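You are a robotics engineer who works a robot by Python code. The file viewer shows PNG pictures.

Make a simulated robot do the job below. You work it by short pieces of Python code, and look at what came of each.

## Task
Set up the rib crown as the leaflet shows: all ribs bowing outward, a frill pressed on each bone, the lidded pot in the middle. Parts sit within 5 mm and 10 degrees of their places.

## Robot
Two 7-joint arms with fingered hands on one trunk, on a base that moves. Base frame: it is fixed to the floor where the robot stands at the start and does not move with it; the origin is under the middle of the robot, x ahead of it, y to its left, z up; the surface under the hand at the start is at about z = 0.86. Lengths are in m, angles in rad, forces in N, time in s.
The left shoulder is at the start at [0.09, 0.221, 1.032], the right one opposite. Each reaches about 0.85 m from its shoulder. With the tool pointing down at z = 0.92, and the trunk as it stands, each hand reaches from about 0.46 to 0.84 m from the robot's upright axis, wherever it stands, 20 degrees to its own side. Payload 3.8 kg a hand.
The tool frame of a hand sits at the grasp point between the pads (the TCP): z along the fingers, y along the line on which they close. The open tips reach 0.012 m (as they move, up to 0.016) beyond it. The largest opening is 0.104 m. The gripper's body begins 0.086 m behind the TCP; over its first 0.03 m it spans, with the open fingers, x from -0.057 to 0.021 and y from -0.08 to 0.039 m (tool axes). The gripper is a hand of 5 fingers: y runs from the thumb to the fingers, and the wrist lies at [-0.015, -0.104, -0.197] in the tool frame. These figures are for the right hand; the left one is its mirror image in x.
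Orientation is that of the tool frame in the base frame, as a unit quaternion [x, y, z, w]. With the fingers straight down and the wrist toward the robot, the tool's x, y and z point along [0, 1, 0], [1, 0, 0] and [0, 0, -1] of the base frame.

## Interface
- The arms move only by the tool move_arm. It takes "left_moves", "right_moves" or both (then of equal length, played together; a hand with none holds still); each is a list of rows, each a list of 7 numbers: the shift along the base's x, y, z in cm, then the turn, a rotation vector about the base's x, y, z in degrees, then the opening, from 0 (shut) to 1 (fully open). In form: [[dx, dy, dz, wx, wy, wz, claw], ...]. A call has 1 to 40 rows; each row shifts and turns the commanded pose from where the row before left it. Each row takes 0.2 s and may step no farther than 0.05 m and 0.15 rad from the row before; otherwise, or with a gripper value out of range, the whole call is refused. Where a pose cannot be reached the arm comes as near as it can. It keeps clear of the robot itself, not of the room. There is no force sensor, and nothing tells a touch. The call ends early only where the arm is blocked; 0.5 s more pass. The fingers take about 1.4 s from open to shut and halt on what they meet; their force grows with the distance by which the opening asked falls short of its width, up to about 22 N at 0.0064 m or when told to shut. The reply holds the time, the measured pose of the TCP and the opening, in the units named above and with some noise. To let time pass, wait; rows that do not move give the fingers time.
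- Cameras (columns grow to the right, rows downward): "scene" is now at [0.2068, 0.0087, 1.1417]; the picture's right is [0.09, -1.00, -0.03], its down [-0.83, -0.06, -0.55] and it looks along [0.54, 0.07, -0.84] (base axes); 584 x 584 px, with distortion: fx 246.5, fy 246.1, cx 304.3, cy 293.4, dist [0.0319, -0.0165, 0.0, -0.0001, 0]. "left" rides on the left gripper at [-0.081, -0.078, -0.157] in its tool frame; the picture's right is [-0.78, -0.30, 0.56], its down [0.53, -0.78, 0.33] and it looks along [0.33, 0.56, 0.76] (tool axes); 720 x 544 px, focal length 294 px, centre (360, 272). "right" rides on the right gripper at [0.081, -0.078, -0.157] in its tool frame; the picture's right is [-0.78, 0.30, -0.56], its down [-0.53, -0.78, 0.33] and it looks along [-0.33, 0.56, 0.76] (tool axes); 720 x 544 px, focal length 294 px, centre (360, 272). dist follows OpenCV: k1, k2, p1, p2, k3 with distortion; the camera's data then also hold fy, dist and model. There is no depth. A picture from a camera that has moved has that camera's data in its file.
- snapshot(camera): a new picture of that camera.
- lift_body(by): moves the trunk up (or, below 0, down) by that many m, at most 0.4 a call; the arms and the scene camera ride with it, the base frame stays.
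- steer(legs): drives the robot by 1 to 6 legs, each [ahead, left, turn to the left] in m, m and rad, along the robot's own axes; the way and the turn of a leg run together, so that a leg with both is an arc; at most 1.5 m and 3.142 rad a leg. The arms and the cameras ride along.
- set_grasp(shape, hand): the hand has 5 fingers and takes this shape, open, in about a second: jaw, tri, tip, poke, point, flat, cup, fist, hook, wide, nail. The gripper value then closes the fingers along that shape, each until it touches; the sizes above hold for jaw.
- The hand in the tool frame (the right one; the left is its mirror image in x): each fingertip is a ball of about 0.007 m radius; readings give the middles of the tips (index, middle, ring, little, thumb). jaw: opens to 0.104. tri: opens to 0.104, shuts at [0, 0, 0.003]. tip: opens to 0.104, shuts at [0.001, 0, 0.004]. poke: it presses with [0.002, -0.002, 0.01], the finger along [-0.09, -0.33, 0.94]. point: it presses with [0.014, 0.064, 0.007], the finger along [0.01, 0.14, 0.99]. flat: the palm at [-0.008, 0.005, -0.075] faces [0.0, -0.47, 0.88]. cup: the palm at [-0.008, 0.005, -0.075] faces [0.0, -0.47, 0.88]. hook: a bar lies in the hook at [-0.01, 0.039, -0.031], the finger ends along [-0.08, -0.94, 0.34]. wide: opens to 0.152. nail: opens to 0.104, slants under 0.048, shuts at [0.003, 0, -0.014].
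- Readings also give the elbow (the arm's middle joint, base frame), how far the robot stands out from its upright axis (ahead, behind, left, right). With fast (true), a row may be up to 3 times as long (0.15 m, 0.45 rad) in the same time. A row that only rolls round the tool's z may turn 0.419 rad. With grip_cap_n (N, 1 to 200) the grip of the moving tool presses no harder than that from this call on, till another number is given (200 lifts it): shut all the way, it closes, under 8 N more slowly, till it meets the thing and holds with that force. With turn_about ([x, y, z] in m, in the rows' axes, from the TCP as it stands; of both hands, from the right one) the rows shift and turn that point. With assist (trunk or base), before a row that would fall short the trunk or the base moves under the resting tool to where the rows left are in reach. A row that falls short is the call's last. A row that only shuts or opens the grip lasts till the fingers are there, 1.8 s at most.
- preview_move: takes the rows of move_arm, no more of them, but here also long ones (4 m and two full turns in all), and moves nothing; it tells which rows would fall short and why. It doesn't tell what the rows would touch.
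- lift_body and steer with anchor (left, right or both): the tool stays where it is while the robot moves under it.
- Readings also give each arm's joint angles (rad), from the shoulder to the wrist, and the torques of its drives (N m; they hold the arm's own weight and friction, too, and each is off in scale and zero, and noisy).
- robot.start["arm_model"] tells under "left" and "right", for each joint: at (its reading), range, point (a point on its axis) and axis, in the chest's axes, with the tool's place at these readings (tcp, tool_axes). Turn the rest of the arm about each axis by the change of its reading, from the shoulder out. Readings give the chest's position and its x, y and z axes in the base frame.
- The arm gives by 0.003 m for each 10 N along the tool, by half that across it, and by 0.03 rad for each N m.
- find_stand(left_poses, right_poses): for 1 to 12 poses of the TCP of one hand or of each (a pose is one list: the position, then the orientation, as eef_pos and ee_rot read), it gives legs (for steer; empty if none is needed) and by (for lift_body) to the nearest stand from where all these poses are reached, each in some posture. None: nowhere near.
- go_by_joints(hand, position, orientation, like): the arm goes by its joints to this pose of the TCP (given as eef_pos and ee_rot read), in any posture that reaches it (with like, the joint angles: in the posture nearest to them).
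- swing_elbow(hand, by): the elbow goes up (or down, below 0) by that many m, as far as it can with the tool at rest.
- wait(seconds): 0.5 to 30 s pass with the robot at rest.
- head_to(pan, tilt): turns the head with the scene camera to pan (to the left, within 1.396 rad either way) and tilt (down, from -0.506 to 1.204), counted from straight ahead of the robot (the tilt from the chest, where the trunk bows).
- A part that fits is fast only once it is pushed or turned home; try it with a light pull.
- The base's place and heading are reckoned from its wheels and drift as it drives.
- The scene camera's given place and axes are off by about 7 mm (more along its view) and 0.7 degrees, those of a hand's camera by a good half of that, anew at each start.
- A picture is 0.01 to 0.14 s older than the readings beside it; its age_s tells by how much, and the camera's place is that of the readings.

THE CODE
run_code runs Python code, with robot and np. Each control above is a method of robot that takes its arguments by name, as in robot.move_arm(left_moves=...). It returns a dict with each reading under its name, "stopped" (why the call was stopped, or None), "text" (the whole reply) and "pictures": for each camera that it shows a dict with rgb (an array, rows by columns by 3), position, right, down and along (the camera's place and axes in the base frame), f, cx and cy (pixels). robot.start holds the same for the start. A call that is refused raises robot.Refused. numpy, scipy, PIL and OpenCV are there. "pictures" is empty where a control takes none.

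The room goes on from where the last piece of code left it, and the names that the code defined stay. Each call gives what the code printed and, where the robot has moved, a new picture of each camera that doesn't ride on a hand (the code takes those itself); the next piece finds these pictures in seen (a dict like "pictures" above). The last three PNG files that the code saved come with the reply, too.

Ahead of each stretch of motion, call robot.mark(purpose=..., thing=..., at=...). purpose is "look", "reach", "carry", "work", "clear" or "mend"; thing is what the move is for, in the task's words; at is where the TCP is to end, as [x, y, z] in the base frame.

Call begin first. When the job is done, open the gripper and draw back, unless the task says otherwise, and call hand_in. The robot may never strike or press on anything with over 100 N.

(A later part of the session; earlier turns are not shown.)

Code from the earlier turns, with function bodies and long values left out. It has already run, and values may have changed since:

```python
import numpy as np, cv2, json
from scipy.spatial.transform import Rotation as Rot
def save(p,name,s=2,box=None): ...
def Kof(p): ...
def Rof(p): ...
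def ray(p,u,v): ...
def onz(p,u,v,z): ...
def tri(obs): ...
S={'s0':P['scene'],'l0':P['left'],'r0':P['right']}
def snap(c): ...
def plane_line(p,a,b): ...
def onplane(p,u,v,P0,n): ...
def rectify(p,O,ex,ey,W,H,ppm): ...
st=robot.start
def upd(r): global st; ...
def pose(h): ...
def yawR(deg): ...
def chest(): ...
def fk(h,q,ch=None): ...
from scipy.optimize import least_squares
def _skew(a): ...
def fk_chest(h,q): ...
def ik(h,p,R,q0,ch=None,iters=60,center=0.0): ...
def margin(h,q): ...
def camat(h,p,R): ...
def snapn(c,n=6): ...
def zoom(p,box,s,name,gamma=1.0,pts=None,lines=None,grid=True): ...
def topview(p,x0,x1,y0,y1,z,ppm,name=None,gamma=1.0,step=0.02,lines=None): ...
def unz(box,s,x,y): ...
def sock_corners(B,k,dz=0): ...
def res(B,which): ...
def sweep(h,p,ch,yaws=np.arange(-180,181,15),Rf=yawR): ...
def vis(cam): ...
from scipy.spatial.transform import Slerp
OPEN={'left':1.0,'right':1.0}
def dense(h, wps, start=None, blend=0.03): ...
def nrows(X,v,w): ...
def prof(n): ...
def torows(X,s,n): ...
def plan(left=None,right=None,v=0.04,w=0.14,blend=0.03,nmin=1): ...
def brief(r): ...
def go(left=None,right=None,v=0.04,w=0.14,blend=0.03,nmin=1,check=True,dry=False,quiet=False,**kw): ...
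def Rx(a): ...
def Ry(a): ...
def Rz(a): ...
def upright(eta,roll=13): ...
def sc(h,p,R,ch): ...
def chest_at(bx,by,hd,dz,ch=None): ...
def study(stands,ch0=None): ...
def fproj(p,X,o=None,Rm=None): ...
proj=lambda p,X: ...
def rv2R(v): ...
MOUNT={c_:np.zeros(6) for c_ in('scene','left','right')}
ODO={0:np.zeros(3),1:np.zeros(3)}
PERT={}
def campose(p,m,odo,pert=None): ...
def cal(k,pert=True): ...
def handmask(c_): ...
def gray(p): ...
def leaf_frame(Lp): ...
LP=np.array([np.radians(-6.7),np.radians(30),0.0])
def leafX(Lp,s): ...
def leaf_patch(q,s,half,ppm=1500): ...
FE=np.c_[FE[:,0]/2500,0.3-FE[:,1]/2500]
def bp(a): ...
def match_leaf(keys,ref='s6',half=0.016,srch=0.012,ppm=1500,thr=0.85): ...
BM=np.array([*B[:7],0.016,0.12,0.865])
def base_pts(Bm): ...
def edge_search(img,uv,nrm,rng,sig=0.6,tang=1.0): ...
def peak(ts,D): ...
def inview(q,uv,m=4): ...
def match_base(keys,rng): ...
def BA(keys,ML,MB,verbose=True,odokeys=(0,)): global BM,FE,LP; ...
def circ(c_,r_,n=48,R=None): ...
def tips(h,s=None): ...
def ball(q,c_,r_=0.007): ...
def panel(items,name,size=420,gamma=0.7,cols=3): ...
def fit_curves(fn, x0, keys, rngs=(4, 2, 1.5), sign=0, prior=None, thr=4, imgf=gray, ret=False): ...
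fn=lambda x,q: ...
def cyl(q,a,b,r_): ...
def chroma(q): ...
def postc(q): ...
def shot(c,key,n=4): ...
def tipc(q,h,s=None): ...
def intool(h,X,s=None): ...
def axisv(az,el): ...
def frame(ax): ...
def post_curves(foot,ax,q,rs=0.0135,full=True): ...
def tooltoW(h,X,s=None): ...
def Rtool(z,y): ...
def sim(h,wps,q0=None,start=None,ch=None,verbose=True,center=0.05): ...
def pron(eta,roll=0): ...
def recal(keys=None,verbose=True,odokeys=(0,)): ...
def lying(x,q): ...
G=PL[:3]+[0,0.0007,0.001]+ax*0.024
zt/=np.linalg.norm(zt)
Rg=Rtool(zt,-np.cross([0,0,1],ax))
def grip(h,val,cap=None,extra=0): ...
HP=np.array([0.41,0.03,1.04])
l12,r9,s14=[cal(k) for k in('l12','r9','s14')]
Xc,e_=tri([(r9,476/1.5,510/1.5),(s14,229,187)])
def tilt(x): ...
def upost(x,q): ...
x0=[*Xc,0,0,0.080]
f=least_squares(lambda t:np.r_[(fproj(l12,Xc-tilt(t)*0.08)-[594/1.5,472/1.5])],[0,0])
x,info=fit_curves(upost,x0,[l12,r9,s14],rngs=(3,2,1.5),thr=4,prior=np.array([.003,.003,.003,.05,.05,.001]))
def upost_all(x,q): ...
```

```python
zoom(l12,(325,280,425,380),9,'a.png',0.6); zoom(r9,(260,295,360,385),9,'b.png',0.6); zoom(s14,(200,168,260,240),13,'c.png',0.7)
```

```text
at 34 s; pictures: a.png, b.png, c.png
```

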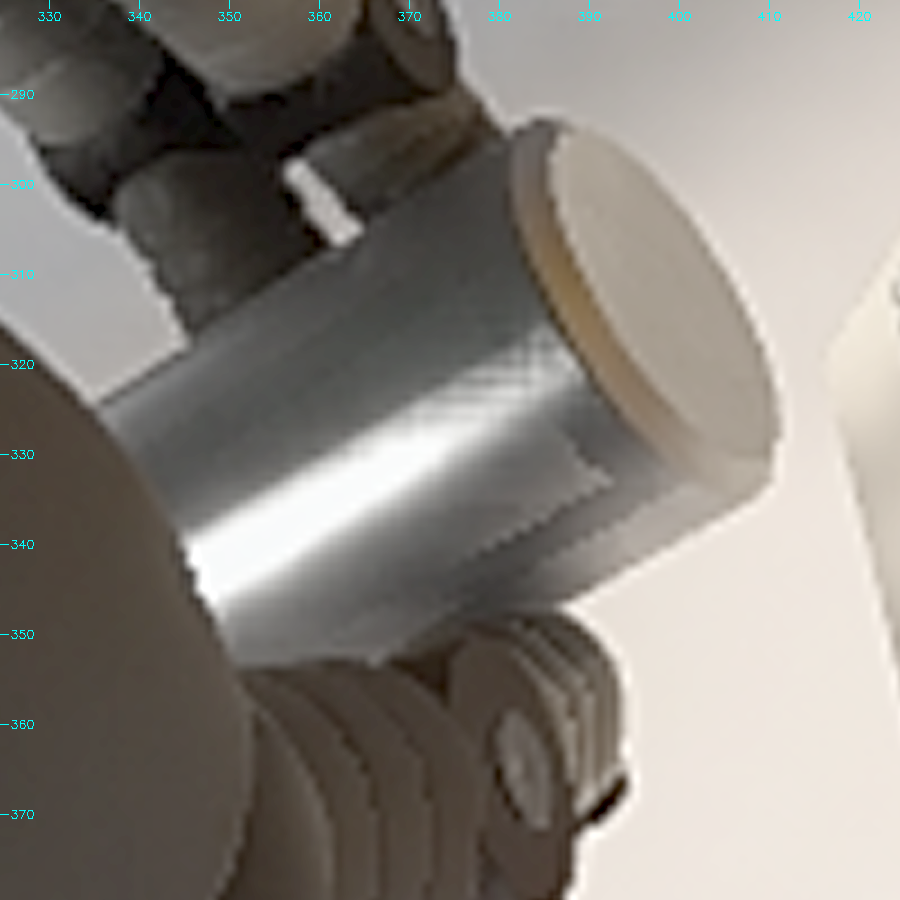

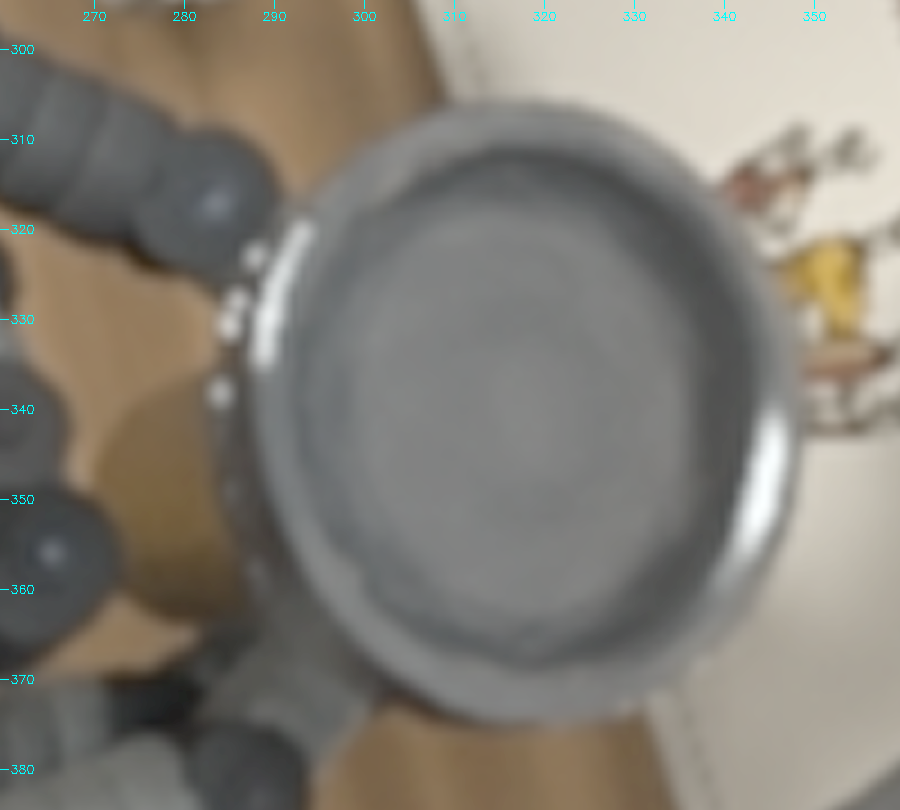

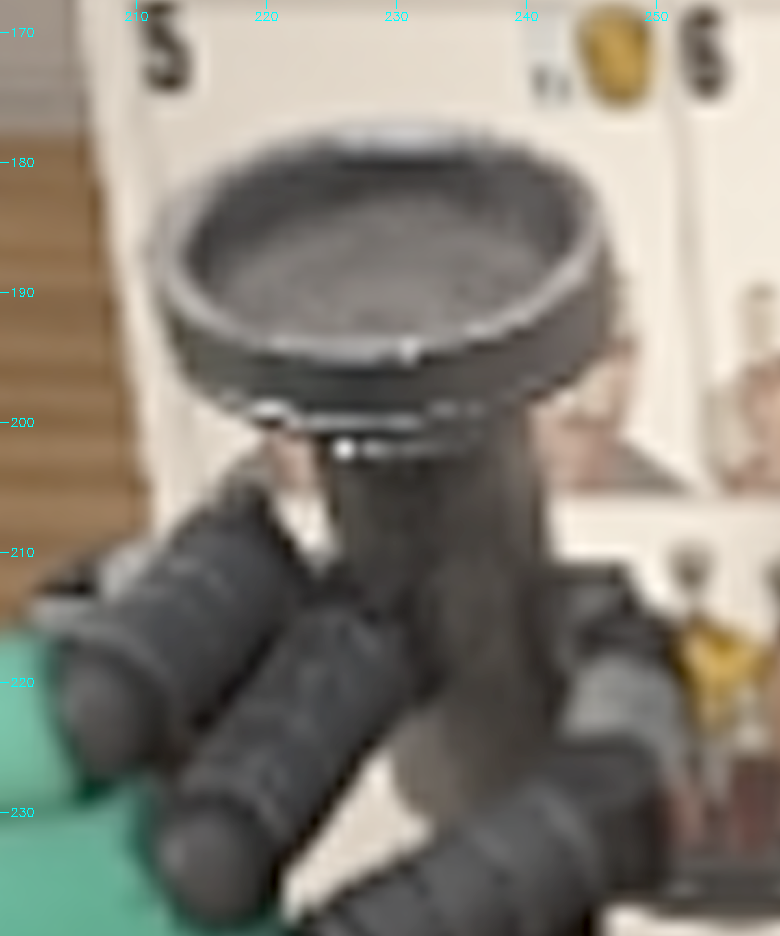

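```python
def d2poly(U,L):
    a=L[:-1];b=L[1:];ab=b-a; t=np.clip(((U[:,None]-a)*ab).sum(2)/((ab**2).sum(1)+1e-12),0,1); D=U[:,None]-(a+t[...,None]*ab); dd=np.linalg.norm(D,axis=2); i=dd.argmin(1); r_=np.arange(len(U))
    return dd[r_,i]*np.sign(ab[i,0]*D[r_,i,1]-ab[i,1]*D[r_,i,0])
def fit_manual(fn,x0,obs,prior):
    x0=np.array(x0,float)
    def F(x):
        o=[]
        for q,box,s,d_ in obs:
            cs=fn(x,q)
            for j,pts in d_.items():
                U=np.array([unz(box,s,*p_) for p_ in pts]); js=j if isinstance(j,tuple) else (j,)
                dd=np.array([d2poly(U,fproj(q,cs[k])) for k in js]); o.append(dd[np.abs(dd).argmin(0),np.arange(len(U))])
        return np.concatenate(o+[0.4*(x-x0)/prior])
    f=least_squares(F,x0,x_scale=prior,loss='soft_l1',f_scale=0.7); sd=0.5*np.sqrt(np.diag(np.linalg.inv(f.jac.T@f.jac)))
    print('fit',f.x.round(4),'sd',sd.round(4),'rms',np.sqrt((f.fun**2).mean()).round(2)); return f.x
def pm(x,q):
    a=tilt(x[3:5]); Rm=frame(a); top=x[:3]; foot=top-a*x[5]; rs=x[6]
    return [circ(top,x[7],96,Rm),circ(top-a*0.011,x[7],96,Rm),circ(foot,rs-0.0015,48,Rm),circ(foot+a*0.002,rs,48,Rm)]+cyl(q,foot+a*0.002,foot+a*0.062,rs)
obs=[(l12,(325,280),9,{2:[(560,125),(620,150),(700,235),(760,340),(780,430),(552,175),(590,290),(660,405)],3:[(512,180),(545,300),(620,420)],(4,5):[(100,402),(185,352),(345,248),(440,180),(575,600),(660,555),(745,508)]}),
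 (r9,(260,295),9,{0:[(520,100),(640,130),(730,200),(805,400),(795,520),(740,630),(640,705),(520,727),(400,690),(300,590),(255,440),(330,195),(420,125)],3:[(95,480),(130,420),(130,580)]}),
 (s14,(200,168),13,{0:[(400,118),(520,142),(600,215),(152,255),(210,180),(290,135),(230,342),(340,365),(480,345),(570,290)],(4,5):[(538,430),(550,540),(318,480),(335,550)],3:[(392,760),(415,810)]})]
UP=fit_manual(pm,[0.411,0.031,1.092,0.04,-0.1,0.079,0.0144,0.029],obs,np.array([.005,.005,.005,.2,.2,.003,.001,.001])); print(np.degrees(UP[3:5]))
panel([(q,UP[:3]-[0,0,0.04],0.065,pm(UP,q)) for q in (l12,r9,s14)],'a.png',gamma=0.6,size=470)
```

```text
fit [ 0.4134  0.0302  1.0925  0.0042 -0.0661  0.0772  0.0145  0.0292] sd [0.0004 0.0002 0.0005 0.0058 0.006  0.0006 0.0001 0.0002] rms 0.77
[ 0.23822254 -3.78663607]
at 34 s; pictures: a.png
```

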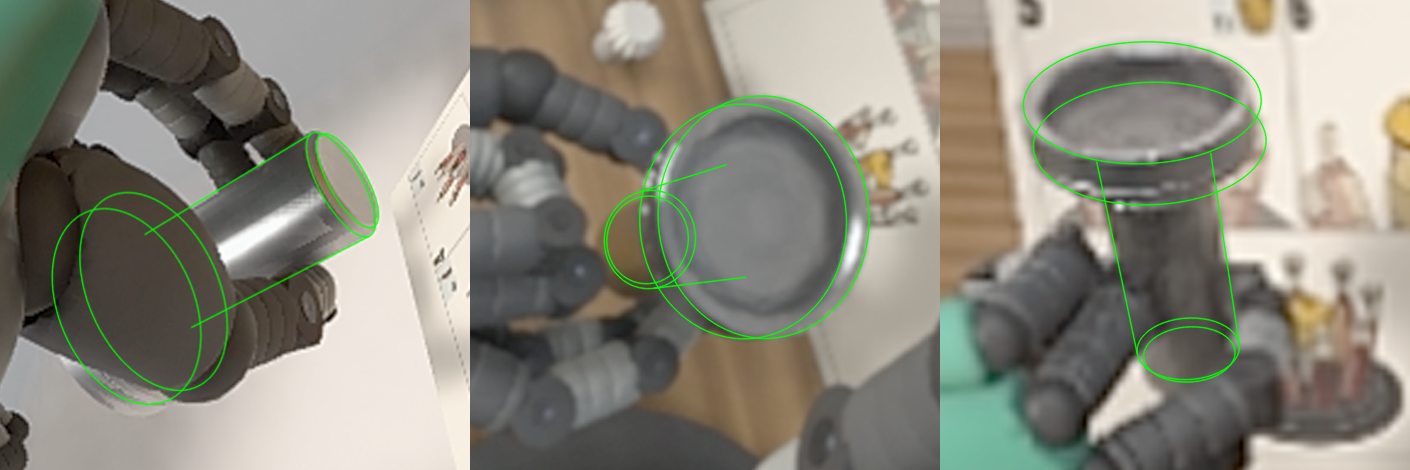

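```python
KEYS=['s0','s1','s5','s6','s7','l0','l1','l2','l4','l5','l8','l9','l12','r0','r1','r2','r3','r4','r5b','r6','r9']
recal()
l12,r9,s14=[cal(k) for k in('l12','r9','s14')]
obs=[(l12,)+obs[0][1:],(r9,)+obs[1][1:],(s14,)+obs[2][1:]]
UP=fit_manual(pm,[0.411,0.031,1.092,0.04,-0.1,0.079,0.0144,0.029],obs,np.array([.005,.005,.005,.2,.2,.003,.001,.001])); print(np.degrees(UP[3:5]))
panel([(q,UP[:3]-[0,0,0.04],0.065,pm(UP,q)) for q in (l12,r9,s14)],'a.png',gamma=0.6,size=470)
```

```text
s0 30 0.05 144 0.12 [ 0.3 -0.1 -0.2  0.3 -0.6  0.2]
s1 30 0.05 145 0.11 [ 0.4  0.2 -0.1  0.6 -0.1  0.6]
s5 14 0.04 35 0.13 [-0.6 -0.4  0.1 -0.4  0.2 -1. ]
s6 40 0.04 142 0.09 [ 0.1 -0.  -0.1 -0.  -0.   0.1]
s7 40 0.03 141 0.07 [-0.  -0.3  0.  -0.2  0.1 -0.1]
l0 17 0.08 0 - [ 0.6  0.2  0.4  1.4 -1.4 -0.2]
l1 20 0.09 0 - [-0.3  0.2 -0.2  0.8  0.9 -0.2]
l2 5 0.09 0 - [ 0.3  0.7 -1.3  1.2 -0.   0.1]
l4 11 0.1 0 - [-0.5 -0.6 -0.6  0.1  0.4 -0.6]
l5 27 0.06 0 - [-0.   0.2  0.5 -0.4 -0.4 -0.2]
l8 5 0.04 69 0.08 [ 0.7 -0.4  0.2 -0.1  0.1  0.1]
l9 7 0.03 90 0.08 [-0.2 -0.1 -0.   0.1  0.5  0.2]
l12 31 0.06 7 5.1 [-0.4  0.1 -1.8  0.7  2.  -0.4]
r0 32 0.07 74 0.12 [-0.6  0.7  0.4  0.6 -0.1  0.9]
r1 40 0.07 116 0.1 [ 0.3 -0.9  0.4 -0.  -0.2 -1. ]
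r2 39 0.07 148 0.09 [ 0.  -0.1 -0.4 -0.2 -0.  -1.1]
r3 25 0.1 128 0.08 [ 0.3  0.1 -0.6 -0.6  0.1  0.9]
r4 11 0.06 68 0.13 [ 0.3 -0.  -0.5  0.   0.1 -0.9]
r5b 10 0.08 45 0.15 [ 0.1 -0.1  0.5  0.1 -1.1 -0.3]
r6 16 0.1 148 0.08 [-1.  -0.   0.4 -0.9  1.9  0.6]
r9 3 0.07 87 0.13 [ 0.3  0.5 -0.2  1.  -0.7  0.9]
scene [-3.2  1.   1.7 15.2  3.2 12.3] +- [0.4 0.5 0.5 0.7 0.8 0.8]
left [-1.9 -0.8 -0.2  2.9 -6.  -5.7] +- [0.4 0.3 0.4 0.8 0.6 0.7]
right [-3.6 -0.4 -3.1  3.5  1.8  3.7] +- [0.4 0.4 0.4 0.7 0.7 0.7]
odo {0: array([ 0.4, -0.3, -0.4]), 1: array([0., 0., 0.])} LP [-7.88 30.07] 0.0055
BM [ 0.3712 -0.1274  0.8925  0.6482  0.064   0.0236  0.0316  0.0153  0.1178
  0.8686] 37.14 [0.3 0.4 0.4 0.9 0.1 0.  0.  0.  0.1 0.4]
fit [ 0.4137  0.0311  1.0954  0.0187 -0.0315  0.082   0.0148  0.0291] sd [0.0003 0.0002 0.0005 0.0049 0.005  0.0005 0.0001 0.0002] rms 0.4
[ 1.06913027 -1.80569732]
at 34 s; pictures: a.png
```

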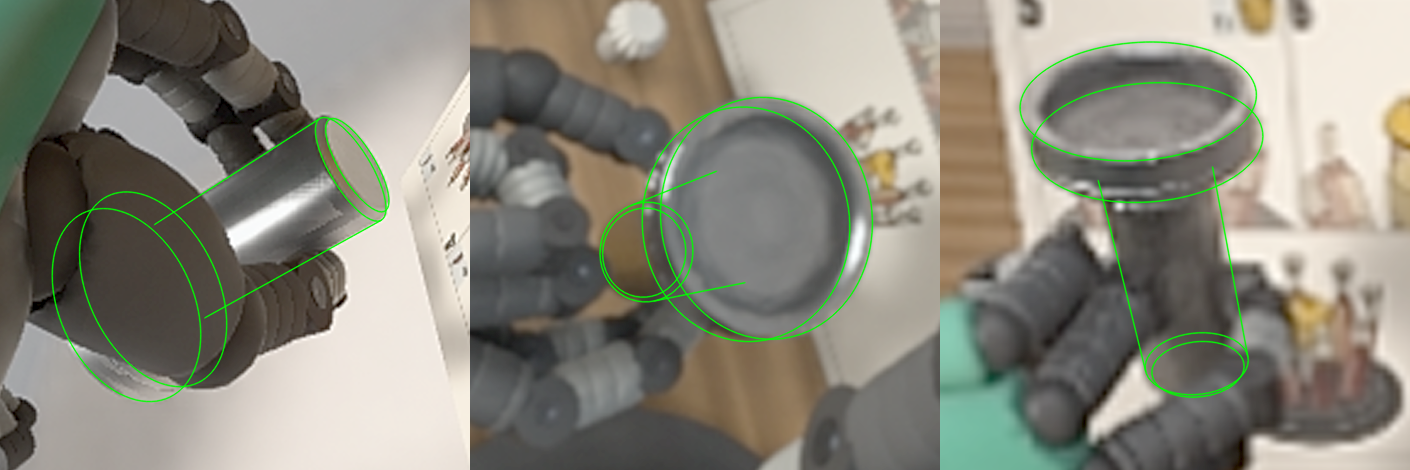

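```python
ZT=0.8597
a_=tilt(UP[3:5]); Rr=Rtool(-a_,yawR(38).as_matrix()[:,1])
robot.mark(purpose='mend',thing='post',at=[float(v) for v in UP[:3]])
go(right=[(UP[:3]+a_*0.035,Rr,1),(UP[:3]+a_*0.001,Rr,1)],v=0.013)
shot('right','r10'); shot('scene','s15')
panel([(q,UP[:3]-[0,0,0.01],0.075,pm(UP,q)+tipc(q,'right')) for q in (cal('r10'),cal('s15'))],'a.png',gamma=0.6,size=600)
```

```text
right n 7 err mm [-2.3  0.1  1.8] deg [ 0.03 -0.18  0.05] w 0.1025 q [1.648, 0.361, -1.288, 1.593, -1.883, 1.267, -2.588]
at 37 s; pictures: scene, a.png
```

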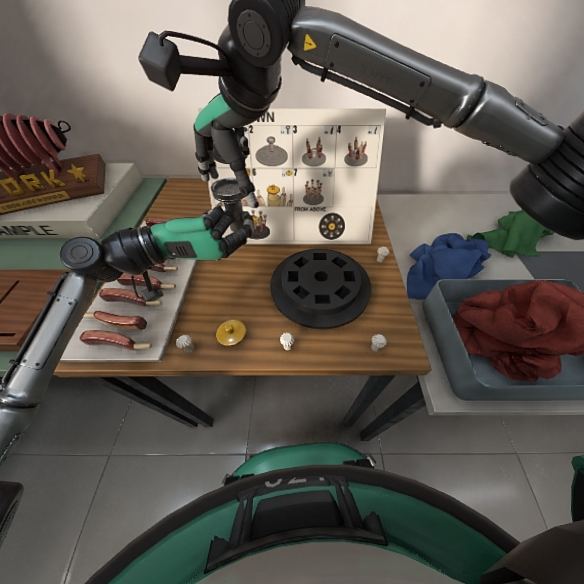

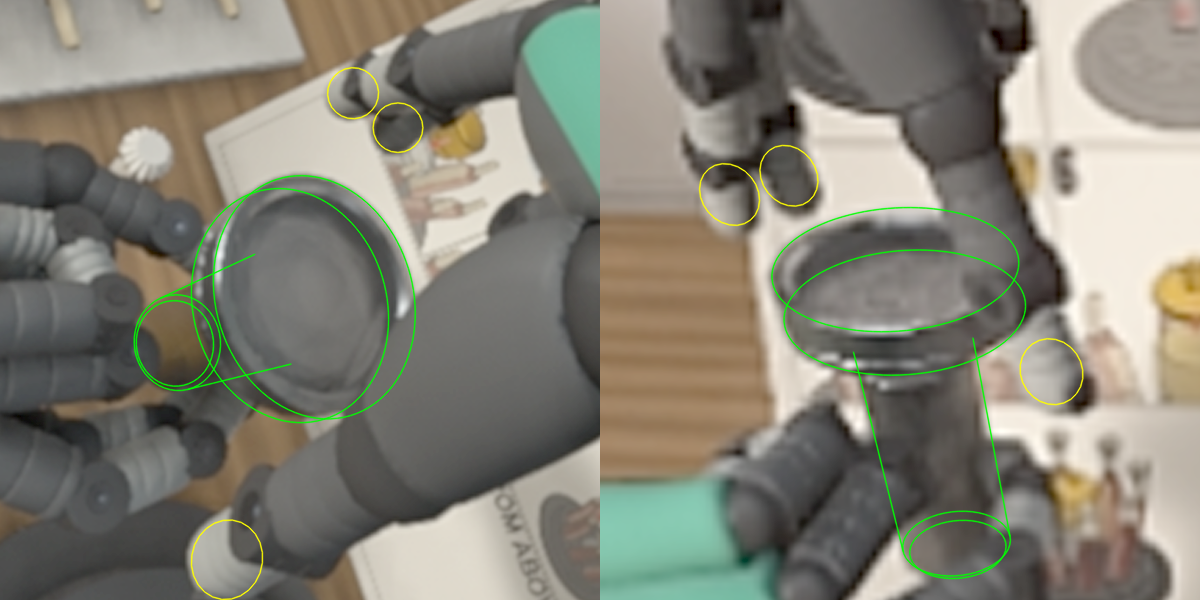

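```python
def close_at(h,p,R,pre,cap,val=0.0):
    p0,Ra=pose(h); d=(np.array(p)-p0)*100; w_=np.degrees((R*Ra.inv()).as_rotvec())
    rows=[[*map(float,d),*map(float,w_),float(pre)],[0,0,0,0,0,0,float(pre)],[0,0,0,0,0,0,float(val)]]
    r=upd(robot.move_arm(**{h+'_moves':rows},grip_cap_n=cap)); OPEN[h]=val
    print(h,'closed w',r[h+'_grip_width'],'tips',[r[h+'_fingertips'][i] for i in (0,1,4)],'err',((pose(h)[0]-p)*1000).round(1),r['stopped']); return r
close_at('right',UP[:3]+a_*0.0005,Rr,0.8,15)
shot('right','r11'); shot('scene','s16')
panel([(q,UP[:3]-[0,0,0.01],0.075,pm(UP,q)+tipc(q,'right')) for q in (cal('r11'),cal('s16'))],'a.png',gamma=0.6,size=600)
```

```text
right closed w 0.0482 tips [[0.0088, 0.0299, 0.0038], [-0.0097, 0.0291, 0.0049], [0.0003, -0.0343, 0.0021]] err [ 1.6 -0.1  0.1] None
at 39 s; pictures: scene, a.png
```

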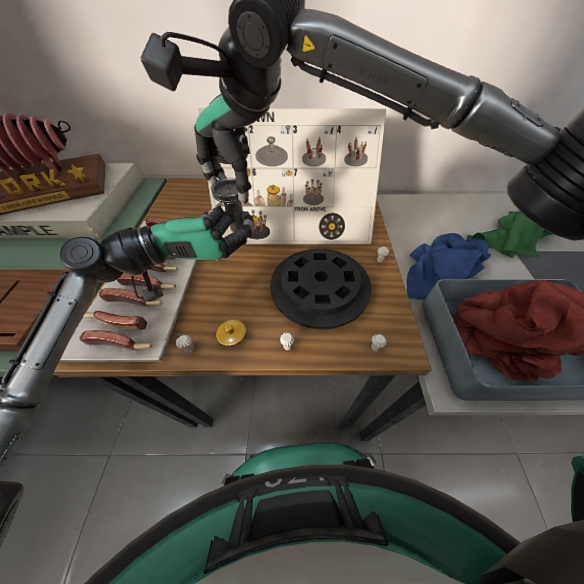

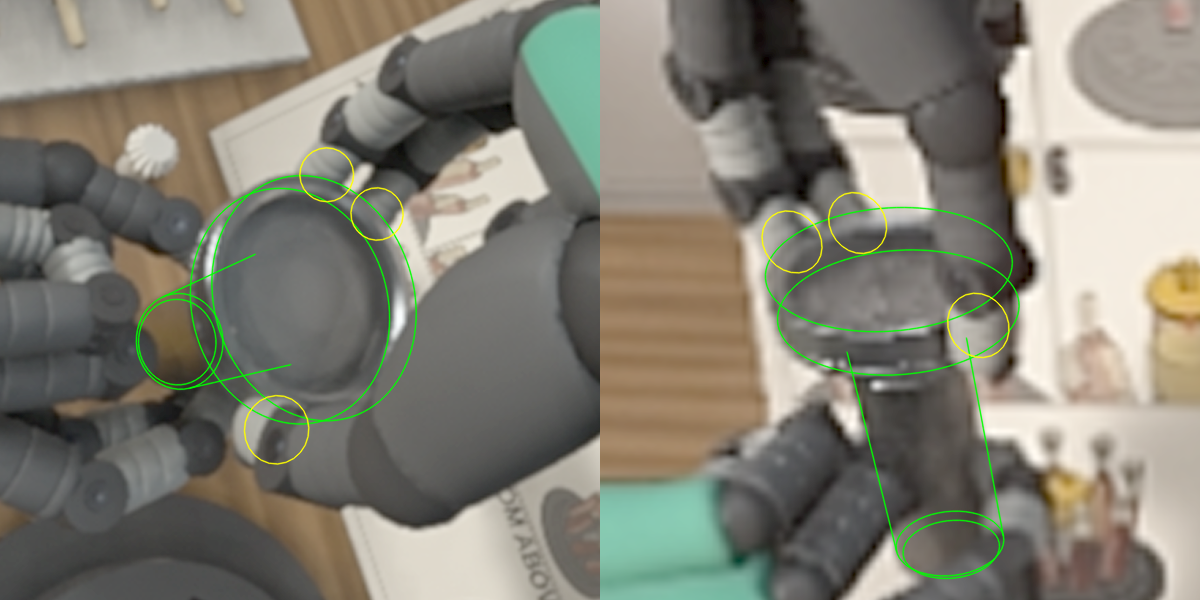

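```python
robot.mark(purpose='carry',thing='post',at=[0.371,-0.127,0.955])
grip('left',0.58)
pL,RL=pose('left'); pR,RR=pose('right'); zL=RL.as_matrix()[:,2]
HOLE=BM[:3].copy()
go(left=[(pL-zL*0.03,RL,0.6),(pL-zL*0.06,RL,0.6)],right=[(pR+[0.02,-0.025,0.003],RR,0),(HOLE+[0.005,0.03,0.15],yawR(20),0),(HOLE+[0,0,0.082+0.014],yawR(10),0)],v=0.025)
shot('left','l13');shot('right','r12');shot('scene','s17')
print(st['right_fingertips'])
def holec(): return [(circ(BM[:3],BM[7]),(255,0,255))]
x0=np.r_[pose('right')[0],0,0,UP[5:]]
panel([(q,x0[:3]-[0,0,0.055],0.065,pm(x0,q)+holec()) for q in (cal('l13'),cal('r12'),cal('s17'))],'a.png',gamma=0.55,size=470)
```

```text
left grip 0.58 w 0.0609 tips [[-0.0089, 0.0371, 0.0036], [0.0081, 0.0372, 0.0042], [0.0005, -0.0374, 0.0029]] [0.4111, 0.0311, 1.0389] None
left n 11 err mm [ 0.7 -1.4  1.5] deg [0. 0. 0.] w 0.0625 q [0.066, 0.665, -0.063, 2.093, 1.984, -0.894, -2.697]
right n 11 err mm [ 0.5  0.2 -0.5] deg [0.32 0.03 0.3 ] w 0.0474 q [1.461, 0.846, -1.396, 2.089, -2.227, 1.319, -2.072]
[[0.0088, 0.0299, 0.0038], [-0.0097, 0.0291, 0.0049], [-0.0248, -0.0052, -0.066], [-0.037, -0.0043, -0.0709], [0.0003, -0.0343, 0.0021]]
at 44 s; pictures: scene, a.png
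```

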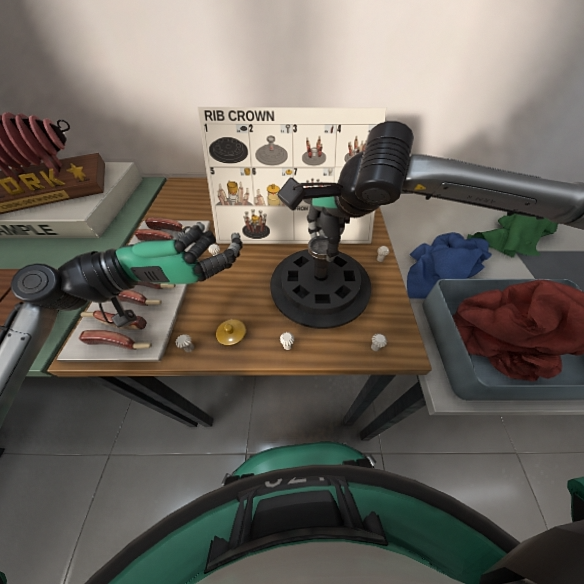

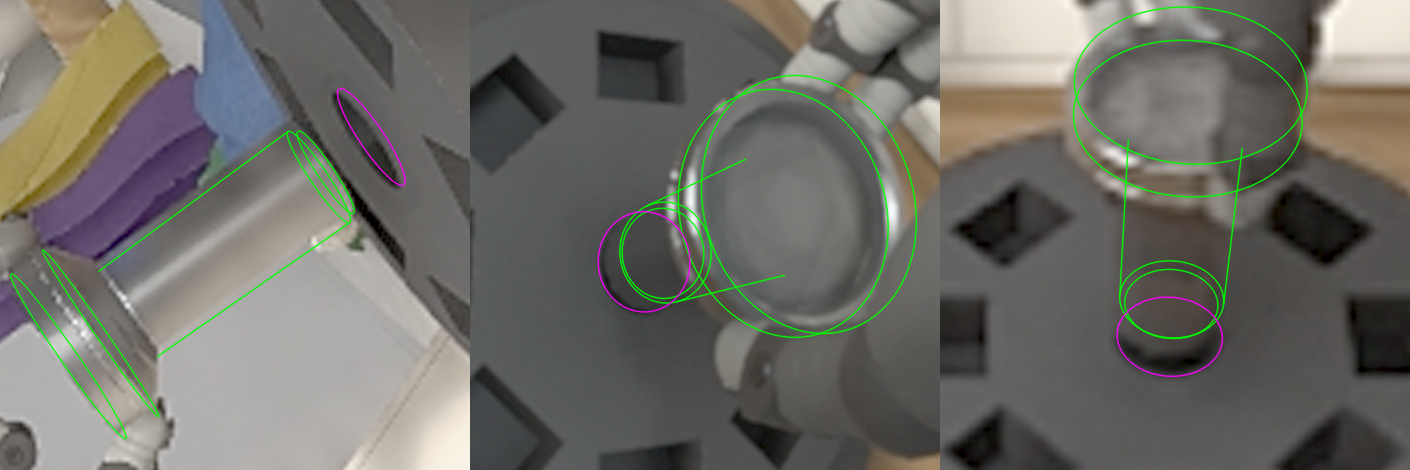

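```python
def localize(k,leaf=True,sp=0.001,sr=0.002,verbose=True):
    p=S[k]; PERT[k]=np.zeros(6); P_=base_pts(BM)[0]
    for rng in (2.5,1.5):
        mb=match_base([k],rng); ml=match_leaf([k],srch=0.006) if leaf else []
        X=leafX(LP,FE[[j for _,j,_ in ml]]) if ml else None; U=np.array([u for _,_,u in ml])
        def F(x,parts=False):
            o,R=campose(p,MOUNT[p['cam']],ODO[p['stand']],x); a=b=np.zeros(0)
            if ml: a=(fproj(p,X,o,R)-U).ravel()
            if mb and len(mb[0][1]): b=((fproj(p,P_[mb[0][1]],o,R)-mb[0][2])*mb[0][3]).sum(1)
            if parts: return a,b
            ab=np.r_[a,b]/0.3; return np.r_[np.sign(ab)*np.sqrt(4*np.log1p(ab**2/4)),x/np.r_[[sp]*3,[sr]*3]]
        PERT[k]=least_squares(F,PERT[k],x_scale=1e-3).x
    a,b=F(PERT[k],True)
    if verbose: print(k,'leaf',len(a)//2,'base',len(b),'med',round(float(np.median(abs(np.r_[a,b]))),2) if len(a)+len(b) else None,(PERT[k]*1000).round(1))
    return cal(k)
l13,r12,s17=[localize(k) for k in ('l13','r12','s17')]
def zbox(q,ctr,rad,s,name,gamma=0.55,curves=()):
    uv=fproj(q,np.array(ctr)); hw=int(rad); box=(int(uv[0])-hw,int(uv[1])-hw,int(uv[0])+hw,int(uv[1])+hw)
    zoom(q,box,s,name,gamma,lines=[(fproj(q,c_[0]),c_[1]) if isinstance(c_,tuple) else fproj(q,c_) for c_ in curves]); print(name,box[:2],s); return box
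zbox(l13,x0[:3]-[0,0,0.05],65,7,'a.png',curves=holec()); zbox(r12,x0[:3]-[0,0,0.03],55,8,'b.png',0.5,curves=holec()); zbox(s17,x0[:3]-[0,0,0.05],27,15,'c.png',0.5,curves=holec())
```

```text
l13 leaf 33 base 120 med 0.09 [-0.4  1.2 -1.6 -1.1 -0.   0.5]
r12 leaf 22 base 88 med 0.1 [0.3 0.1 0.3 1.9 0.7 1.5]
s17 leaf 27 base 122 med 0.05 [-0.2 -0.3 -0.1 -0.  -0.2  0. ]
a.png (386, 123) 7
b.png (284, 279) 8
c.png (294, 234) 15
at 44 s; pictures: a.png, b.png, c.png
```

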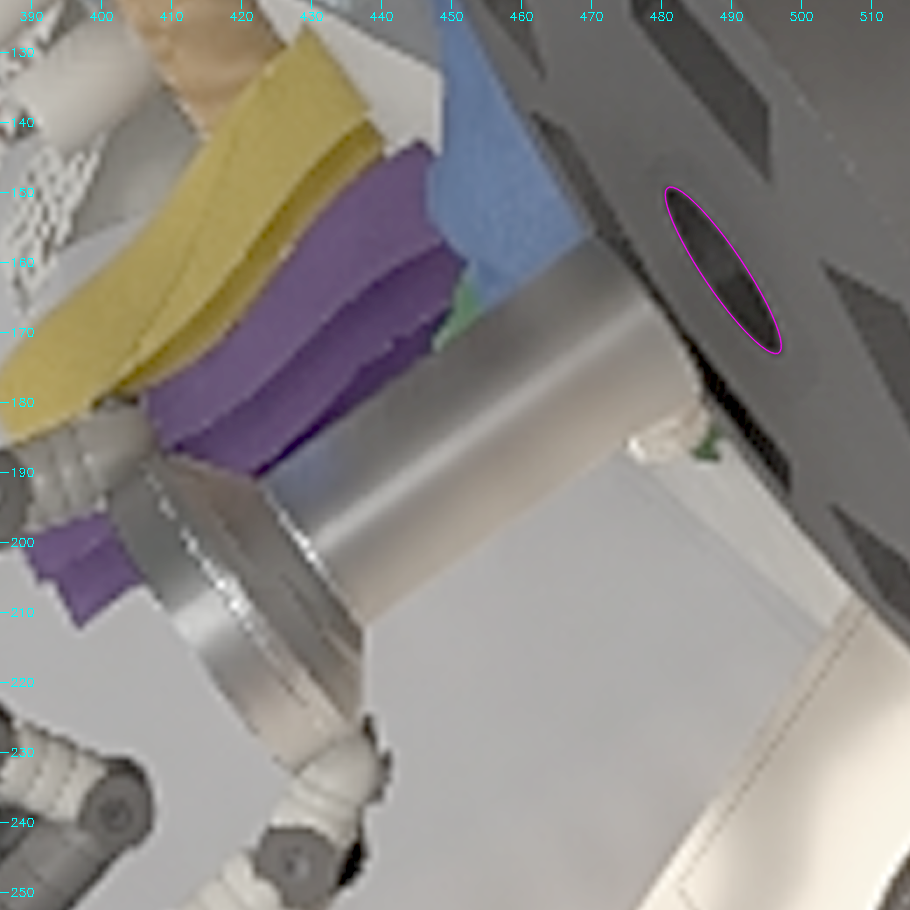

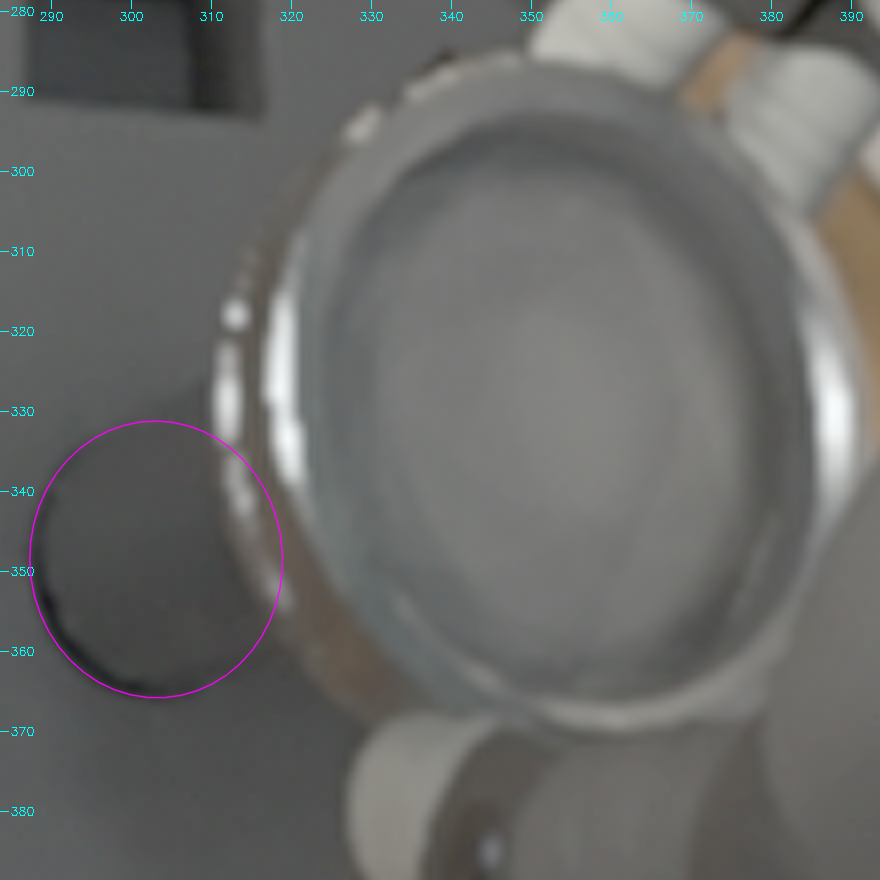

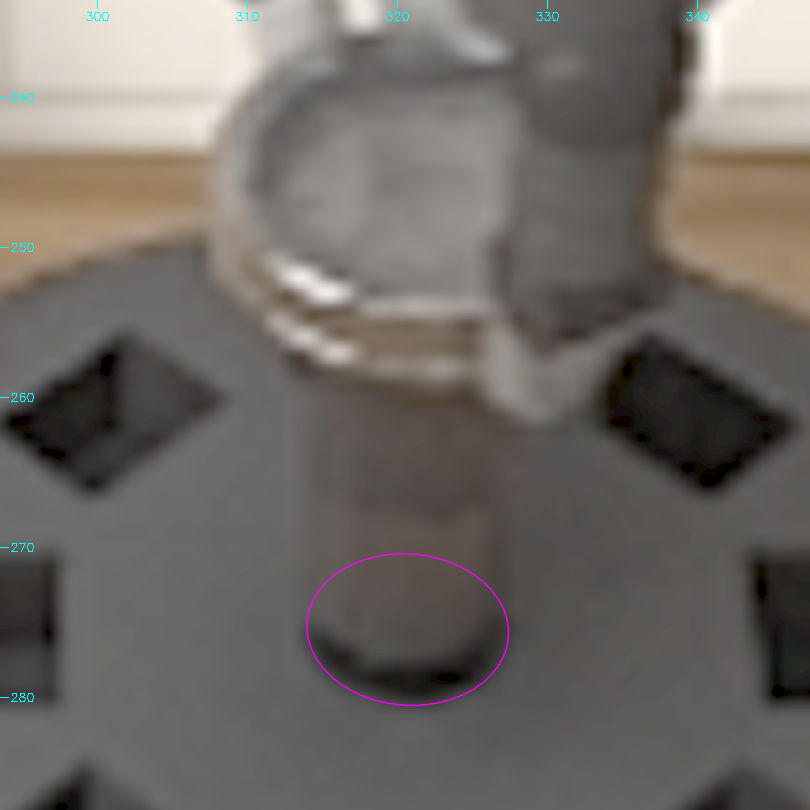

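```python
obs=[(l13,(386,123),7,{(4,5):[(260,476),(370,396),(490,312),(580,240),(368,622),(480,545),(600,464)],(2,3):[(640,280),(685,345),(703,395)],0:[(150,592),(215,680),(275,762)]}),
 (r12,(284,279),8,{0:[(560,62),(680,100),(780,190),(850,300),(866,400),(700,718),(610,733),(520,712),(400,640),(320,540),(262,380),(300,225),(380,120)],(2,3):[(45,560),(60,615),(100,665),(145,688),(70,470)]}),
 (s17,(294,234),15,{(2,3):[(340,640),(400,665),(460,657),(490,628)],(4,5):[(305,480),(303,560),(505,560)],0:[(213,170),(250,90),(420,322),(330,308),(250,250)]})]
x0=np.r_[pose('right')[0]-[0.004,0,0.002],0,0,0.082,0.0146,0.029]
UP=fit_manual(pm,x0,obs,np.array([.005,.005,.005,.2,.2,.001,.0005,.0005])); a_=tilt(UP[3:5]); print(np.degrees(UP[3:5]),'foot',UP[:3]-a_*UP[5],'hole',BM[:3])
panel([(q,UP[:3]-[0,0,0.05],0.06,pm(UP,q)+holec()) for q in (l13,r12,s17)],'a.png',gamma=0.55,size=470)
```

```text
fit [ 0.3696 -0.1237  0.988   0.0123  0.0223  0.0836  0.0152  0.0278] sd [0.0003 0.0003 0.0004 0.0059 0.0057 0.0006 0.0002 0.0002] rms 0.7
[0.70748598 1.27570666] foot [ 0.36854457 -0.12559146  0.90433708] hole [ 0.3712256  -0.12744025  0.89246097]
at 44 s; pictures: a.png
```

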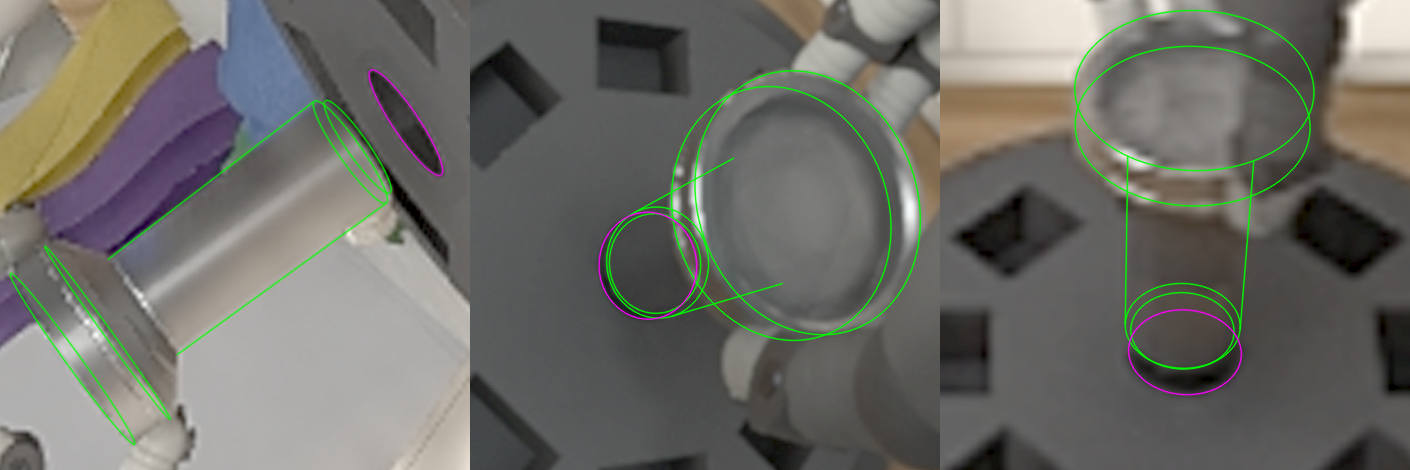

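```python
def align_rot(a,b):
    v=np.cross(a,b); s_=np.linalg.norm(v); return Rot.from_rotvec(v/max(s_,1e-9)*np.arctan2(s_,a@b))
def target_for(h,pt,axv,pt_des,dR=None):
    p,R=pose(h); dR=dR or align_rot(axv,np.array([0,0,1.])); return np.array(pt_des)+dR.apply(p-pt),dR*R
foot=UP[:3]-a_*UP[5]
pT,RT=target_for('right',foot,a_,BM[:3]+[0,0,0.003])
foot_t=intool('right',foot); ax_t=pose('right')[1].inv().apply(a_)
go(right=[(pT,RT,0)],v=0.004)
shot('left','l14');shot('right','r13');shot('scene','s18')
def postnow(): 
    a=pose('right')[1].apply(ax_t); f_=tooltoW('right',foot_t); return np.r_[f_+a*UP[5],a[0]/a[2],a[1]/a[2],UP[5],0.0147,UP[7]]
qs=[localize(k) for k in ('l14','r13','s18')]; x0=postnow(); print(tooltoW('right',foot_t)-BM[:3])
panel([(q,BM[:3]+[0,0,0.01],0.035,[pm(x0,q)[i] for i in (2,4,5)]+holec()) for q in qs]+[(q,BM[:3]+[0,0,0.01],0.035,[]) for q in qs],'a.png',gamma=0.5,size=460)
```

```text
right n 3 err mm [-0.7 -0.2 -1.8] deg [-0.42  0.3  -0.07] w 0.047 q [1.436, 0.867, -1.405, 2.096, -2.257, 1.279, -2.066]
l14 leaf 33 base 112 med 0.09 [-0.5  1.  -1.7 -0.9 -0.1  1.1]
r13 leaf 20 base 93 med 0.09 [ 0.   0.7 -0.4  0.4  1.2 -0.1]
s18 leaf 30 base 119 med 0.05 [ 0.  -0.4 -0.1 -0.  -0.2  0.1]
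[-0.00117744 -0.00080464  0.00118878]
at 45 s; pictures: scene, a.png
```

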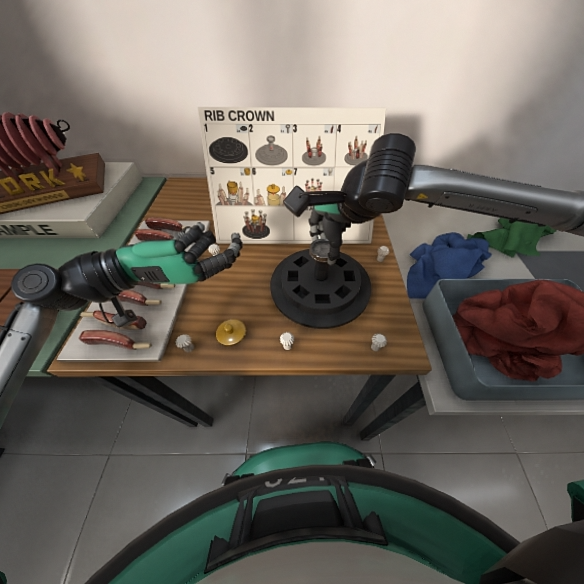

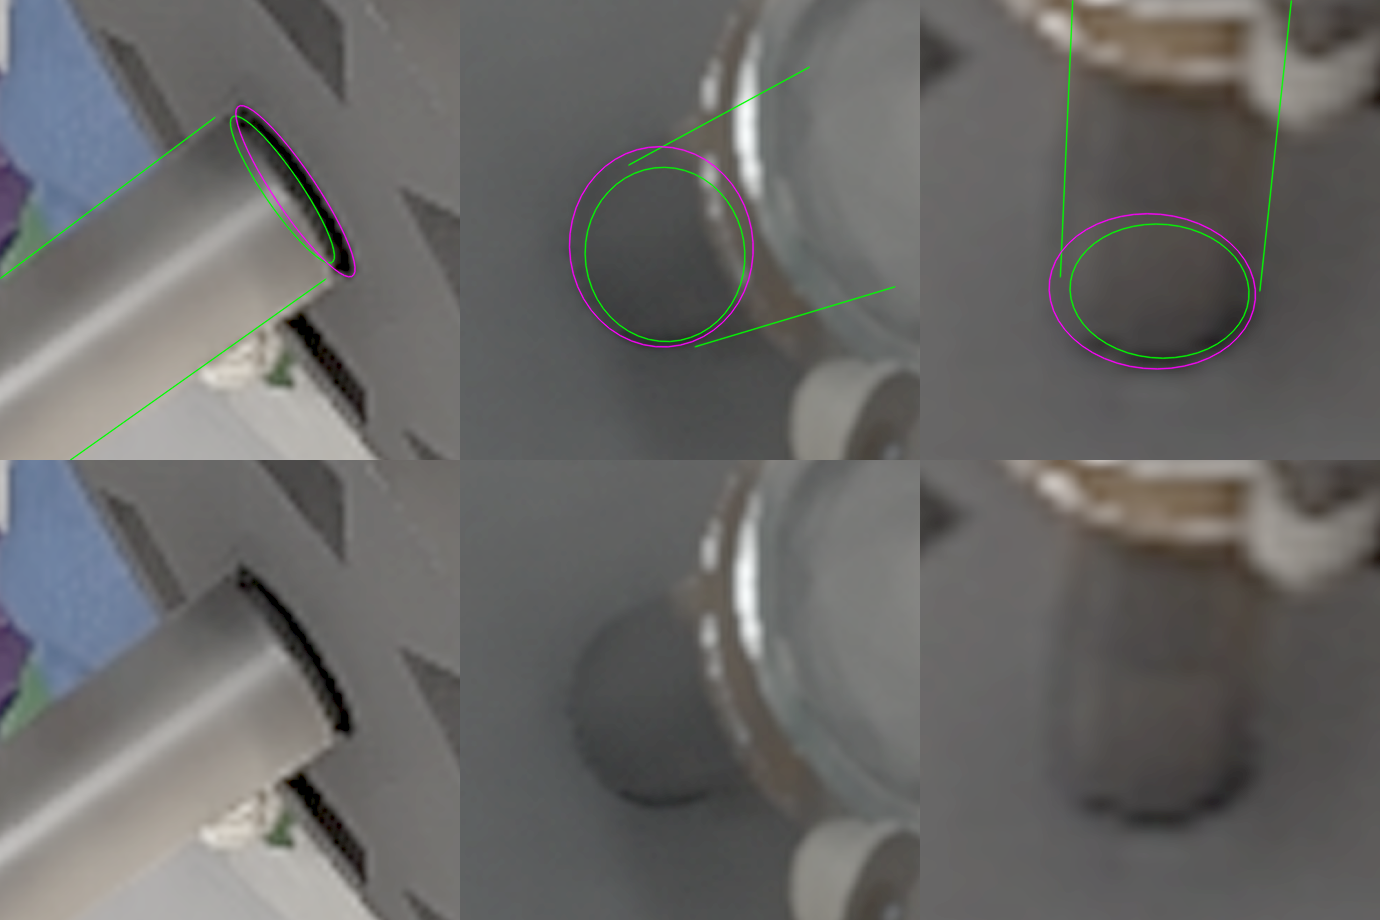

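```python
def rel(h,d,n,w=(0,0,0),val=None,**kw):
    val=OPEN[h] if val is None else val
    rows=[[*(np.array(d,float)*100/n).tolist(),*(np.array(w,float)/n).tolist(),float(val)] for _ in range(n)]
    p0,R0_=pose(h); r=upd(robot.move_arm(**{h+'_moves':rows},**kw)); OPEN[h]=val; p1,R1=pose(h)
    print(h,'moved mm',((p1-p0)*1000).round(1),'deg',np.degrees((R1*R0_.inv()).as_rotvec()).round(2),'w',r[h+'_grip_width'],'tq',r[h+'_joint torques'],r['stopped']); return r
print(st['right_joint torques'])
robot.mark(purpose='work',thing='post',at=[0.371,-0.127,0.954])
rel('right',[0.0004,-0.0003,-0.010],4)
shot('left','l15');shot('right','r14');shot('scene','s19')
qs=[localize(k) for k in ('l15','r14','s19')]; x0=postnow(); print(tooltoW('right',foot_t)-BM[:3])
panel([(q,BM[:3]+[0,0,0.04],0.06,pm(x0,q)+holec()) for q in qs],'a.png',gamma=0.5,size=460)
```

```text
[14.33, 0.52, 8.42, 1.0, -0.7, -0.63, 0.06]
right moved mm [ 0.9 -0.8 -9.1] deg [0. 0. 0.] w 0.047 tq [14.2, -0.31, 8.36, 1.03, -0.72, -0.69, 0.02] None
l15 leaf 33 base 112 med 0.09 [-0.4  1.  -1.7 -0.9 -0.1  1.1]
r14 leaf 20 base 94 med 0.09 [-0.2 -0.3 -0.3  2.1  0.9 -0.3]
s19 leaf 34 base 120 med 0.04 [-0.  -0.4 -0.2 -0.1 -0.2 -0. ]
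[-0.00027744 -0.00160464 -0.00791122]
at 46 s; pictures: scene, a.png
```

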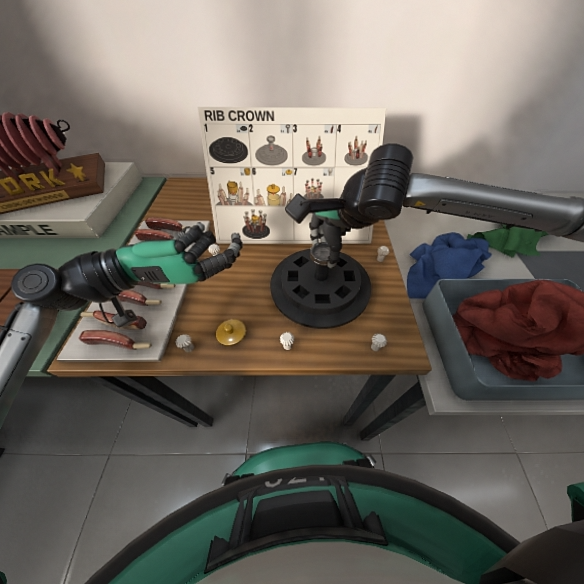

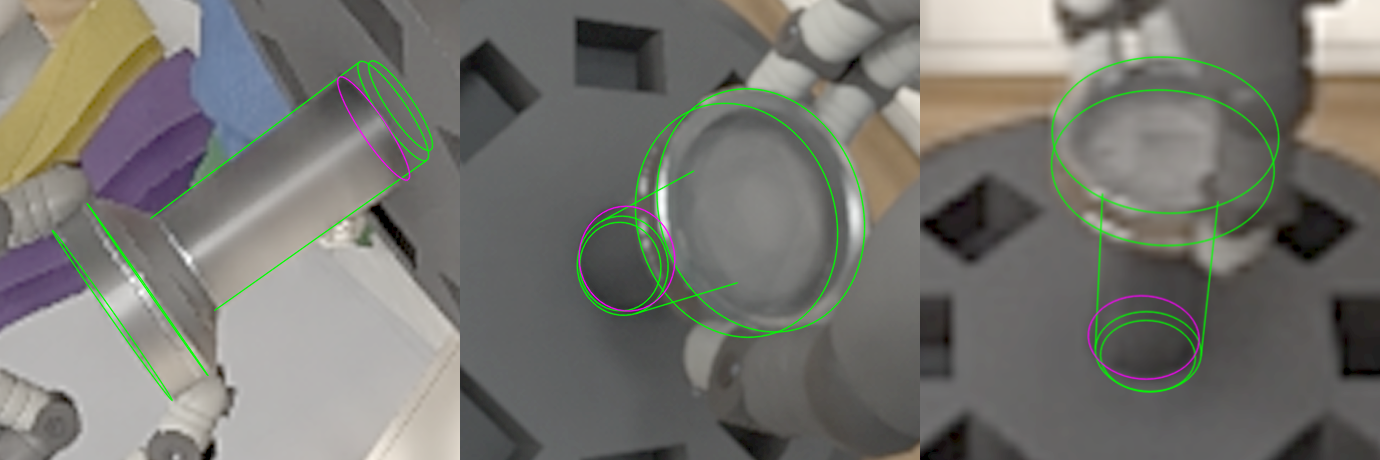

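```python
rel('right',[0.0,0.0005,-0.016],6)
shot('left','l16');shot('right','r15');shot('scene','s20')
qs=[localize(k) for k in ('l16','r15','s20')]; x0=postnow(); print(tooltoW('right',foot_t)-BM[:3])
panel([(q,BM[:3]+[0,0,0.04],0.06,pm(x0,q)+holec()) for q in qs],'a.png',gamma=0.5,size=460)
```

```text
right moved mm [  0.2   0.3 -15.7] deg [ 0.01 -0.16 -0.  ] w 0.0469 tq [13.27, 0.12, 7.19, 0.78, -0.39, -0.33, -0.04] None
l16 leaf 33 base 109 med 0.09 [-0.6  1.1 -1.7 -1.2 -0.1  1. ]
r15 leaf 19 base 91 med 0.09 [-0.7  0.   0.3  0.9  1.4  0.1]
s20 leaf 35 base 118 med 0.05 [-0.  -0.4  0.1 -0.   0.1  0.1]
[ 0.00015838 -0.00128347 -0.02361736]
at 48 s; pictures: scene, a.png
```

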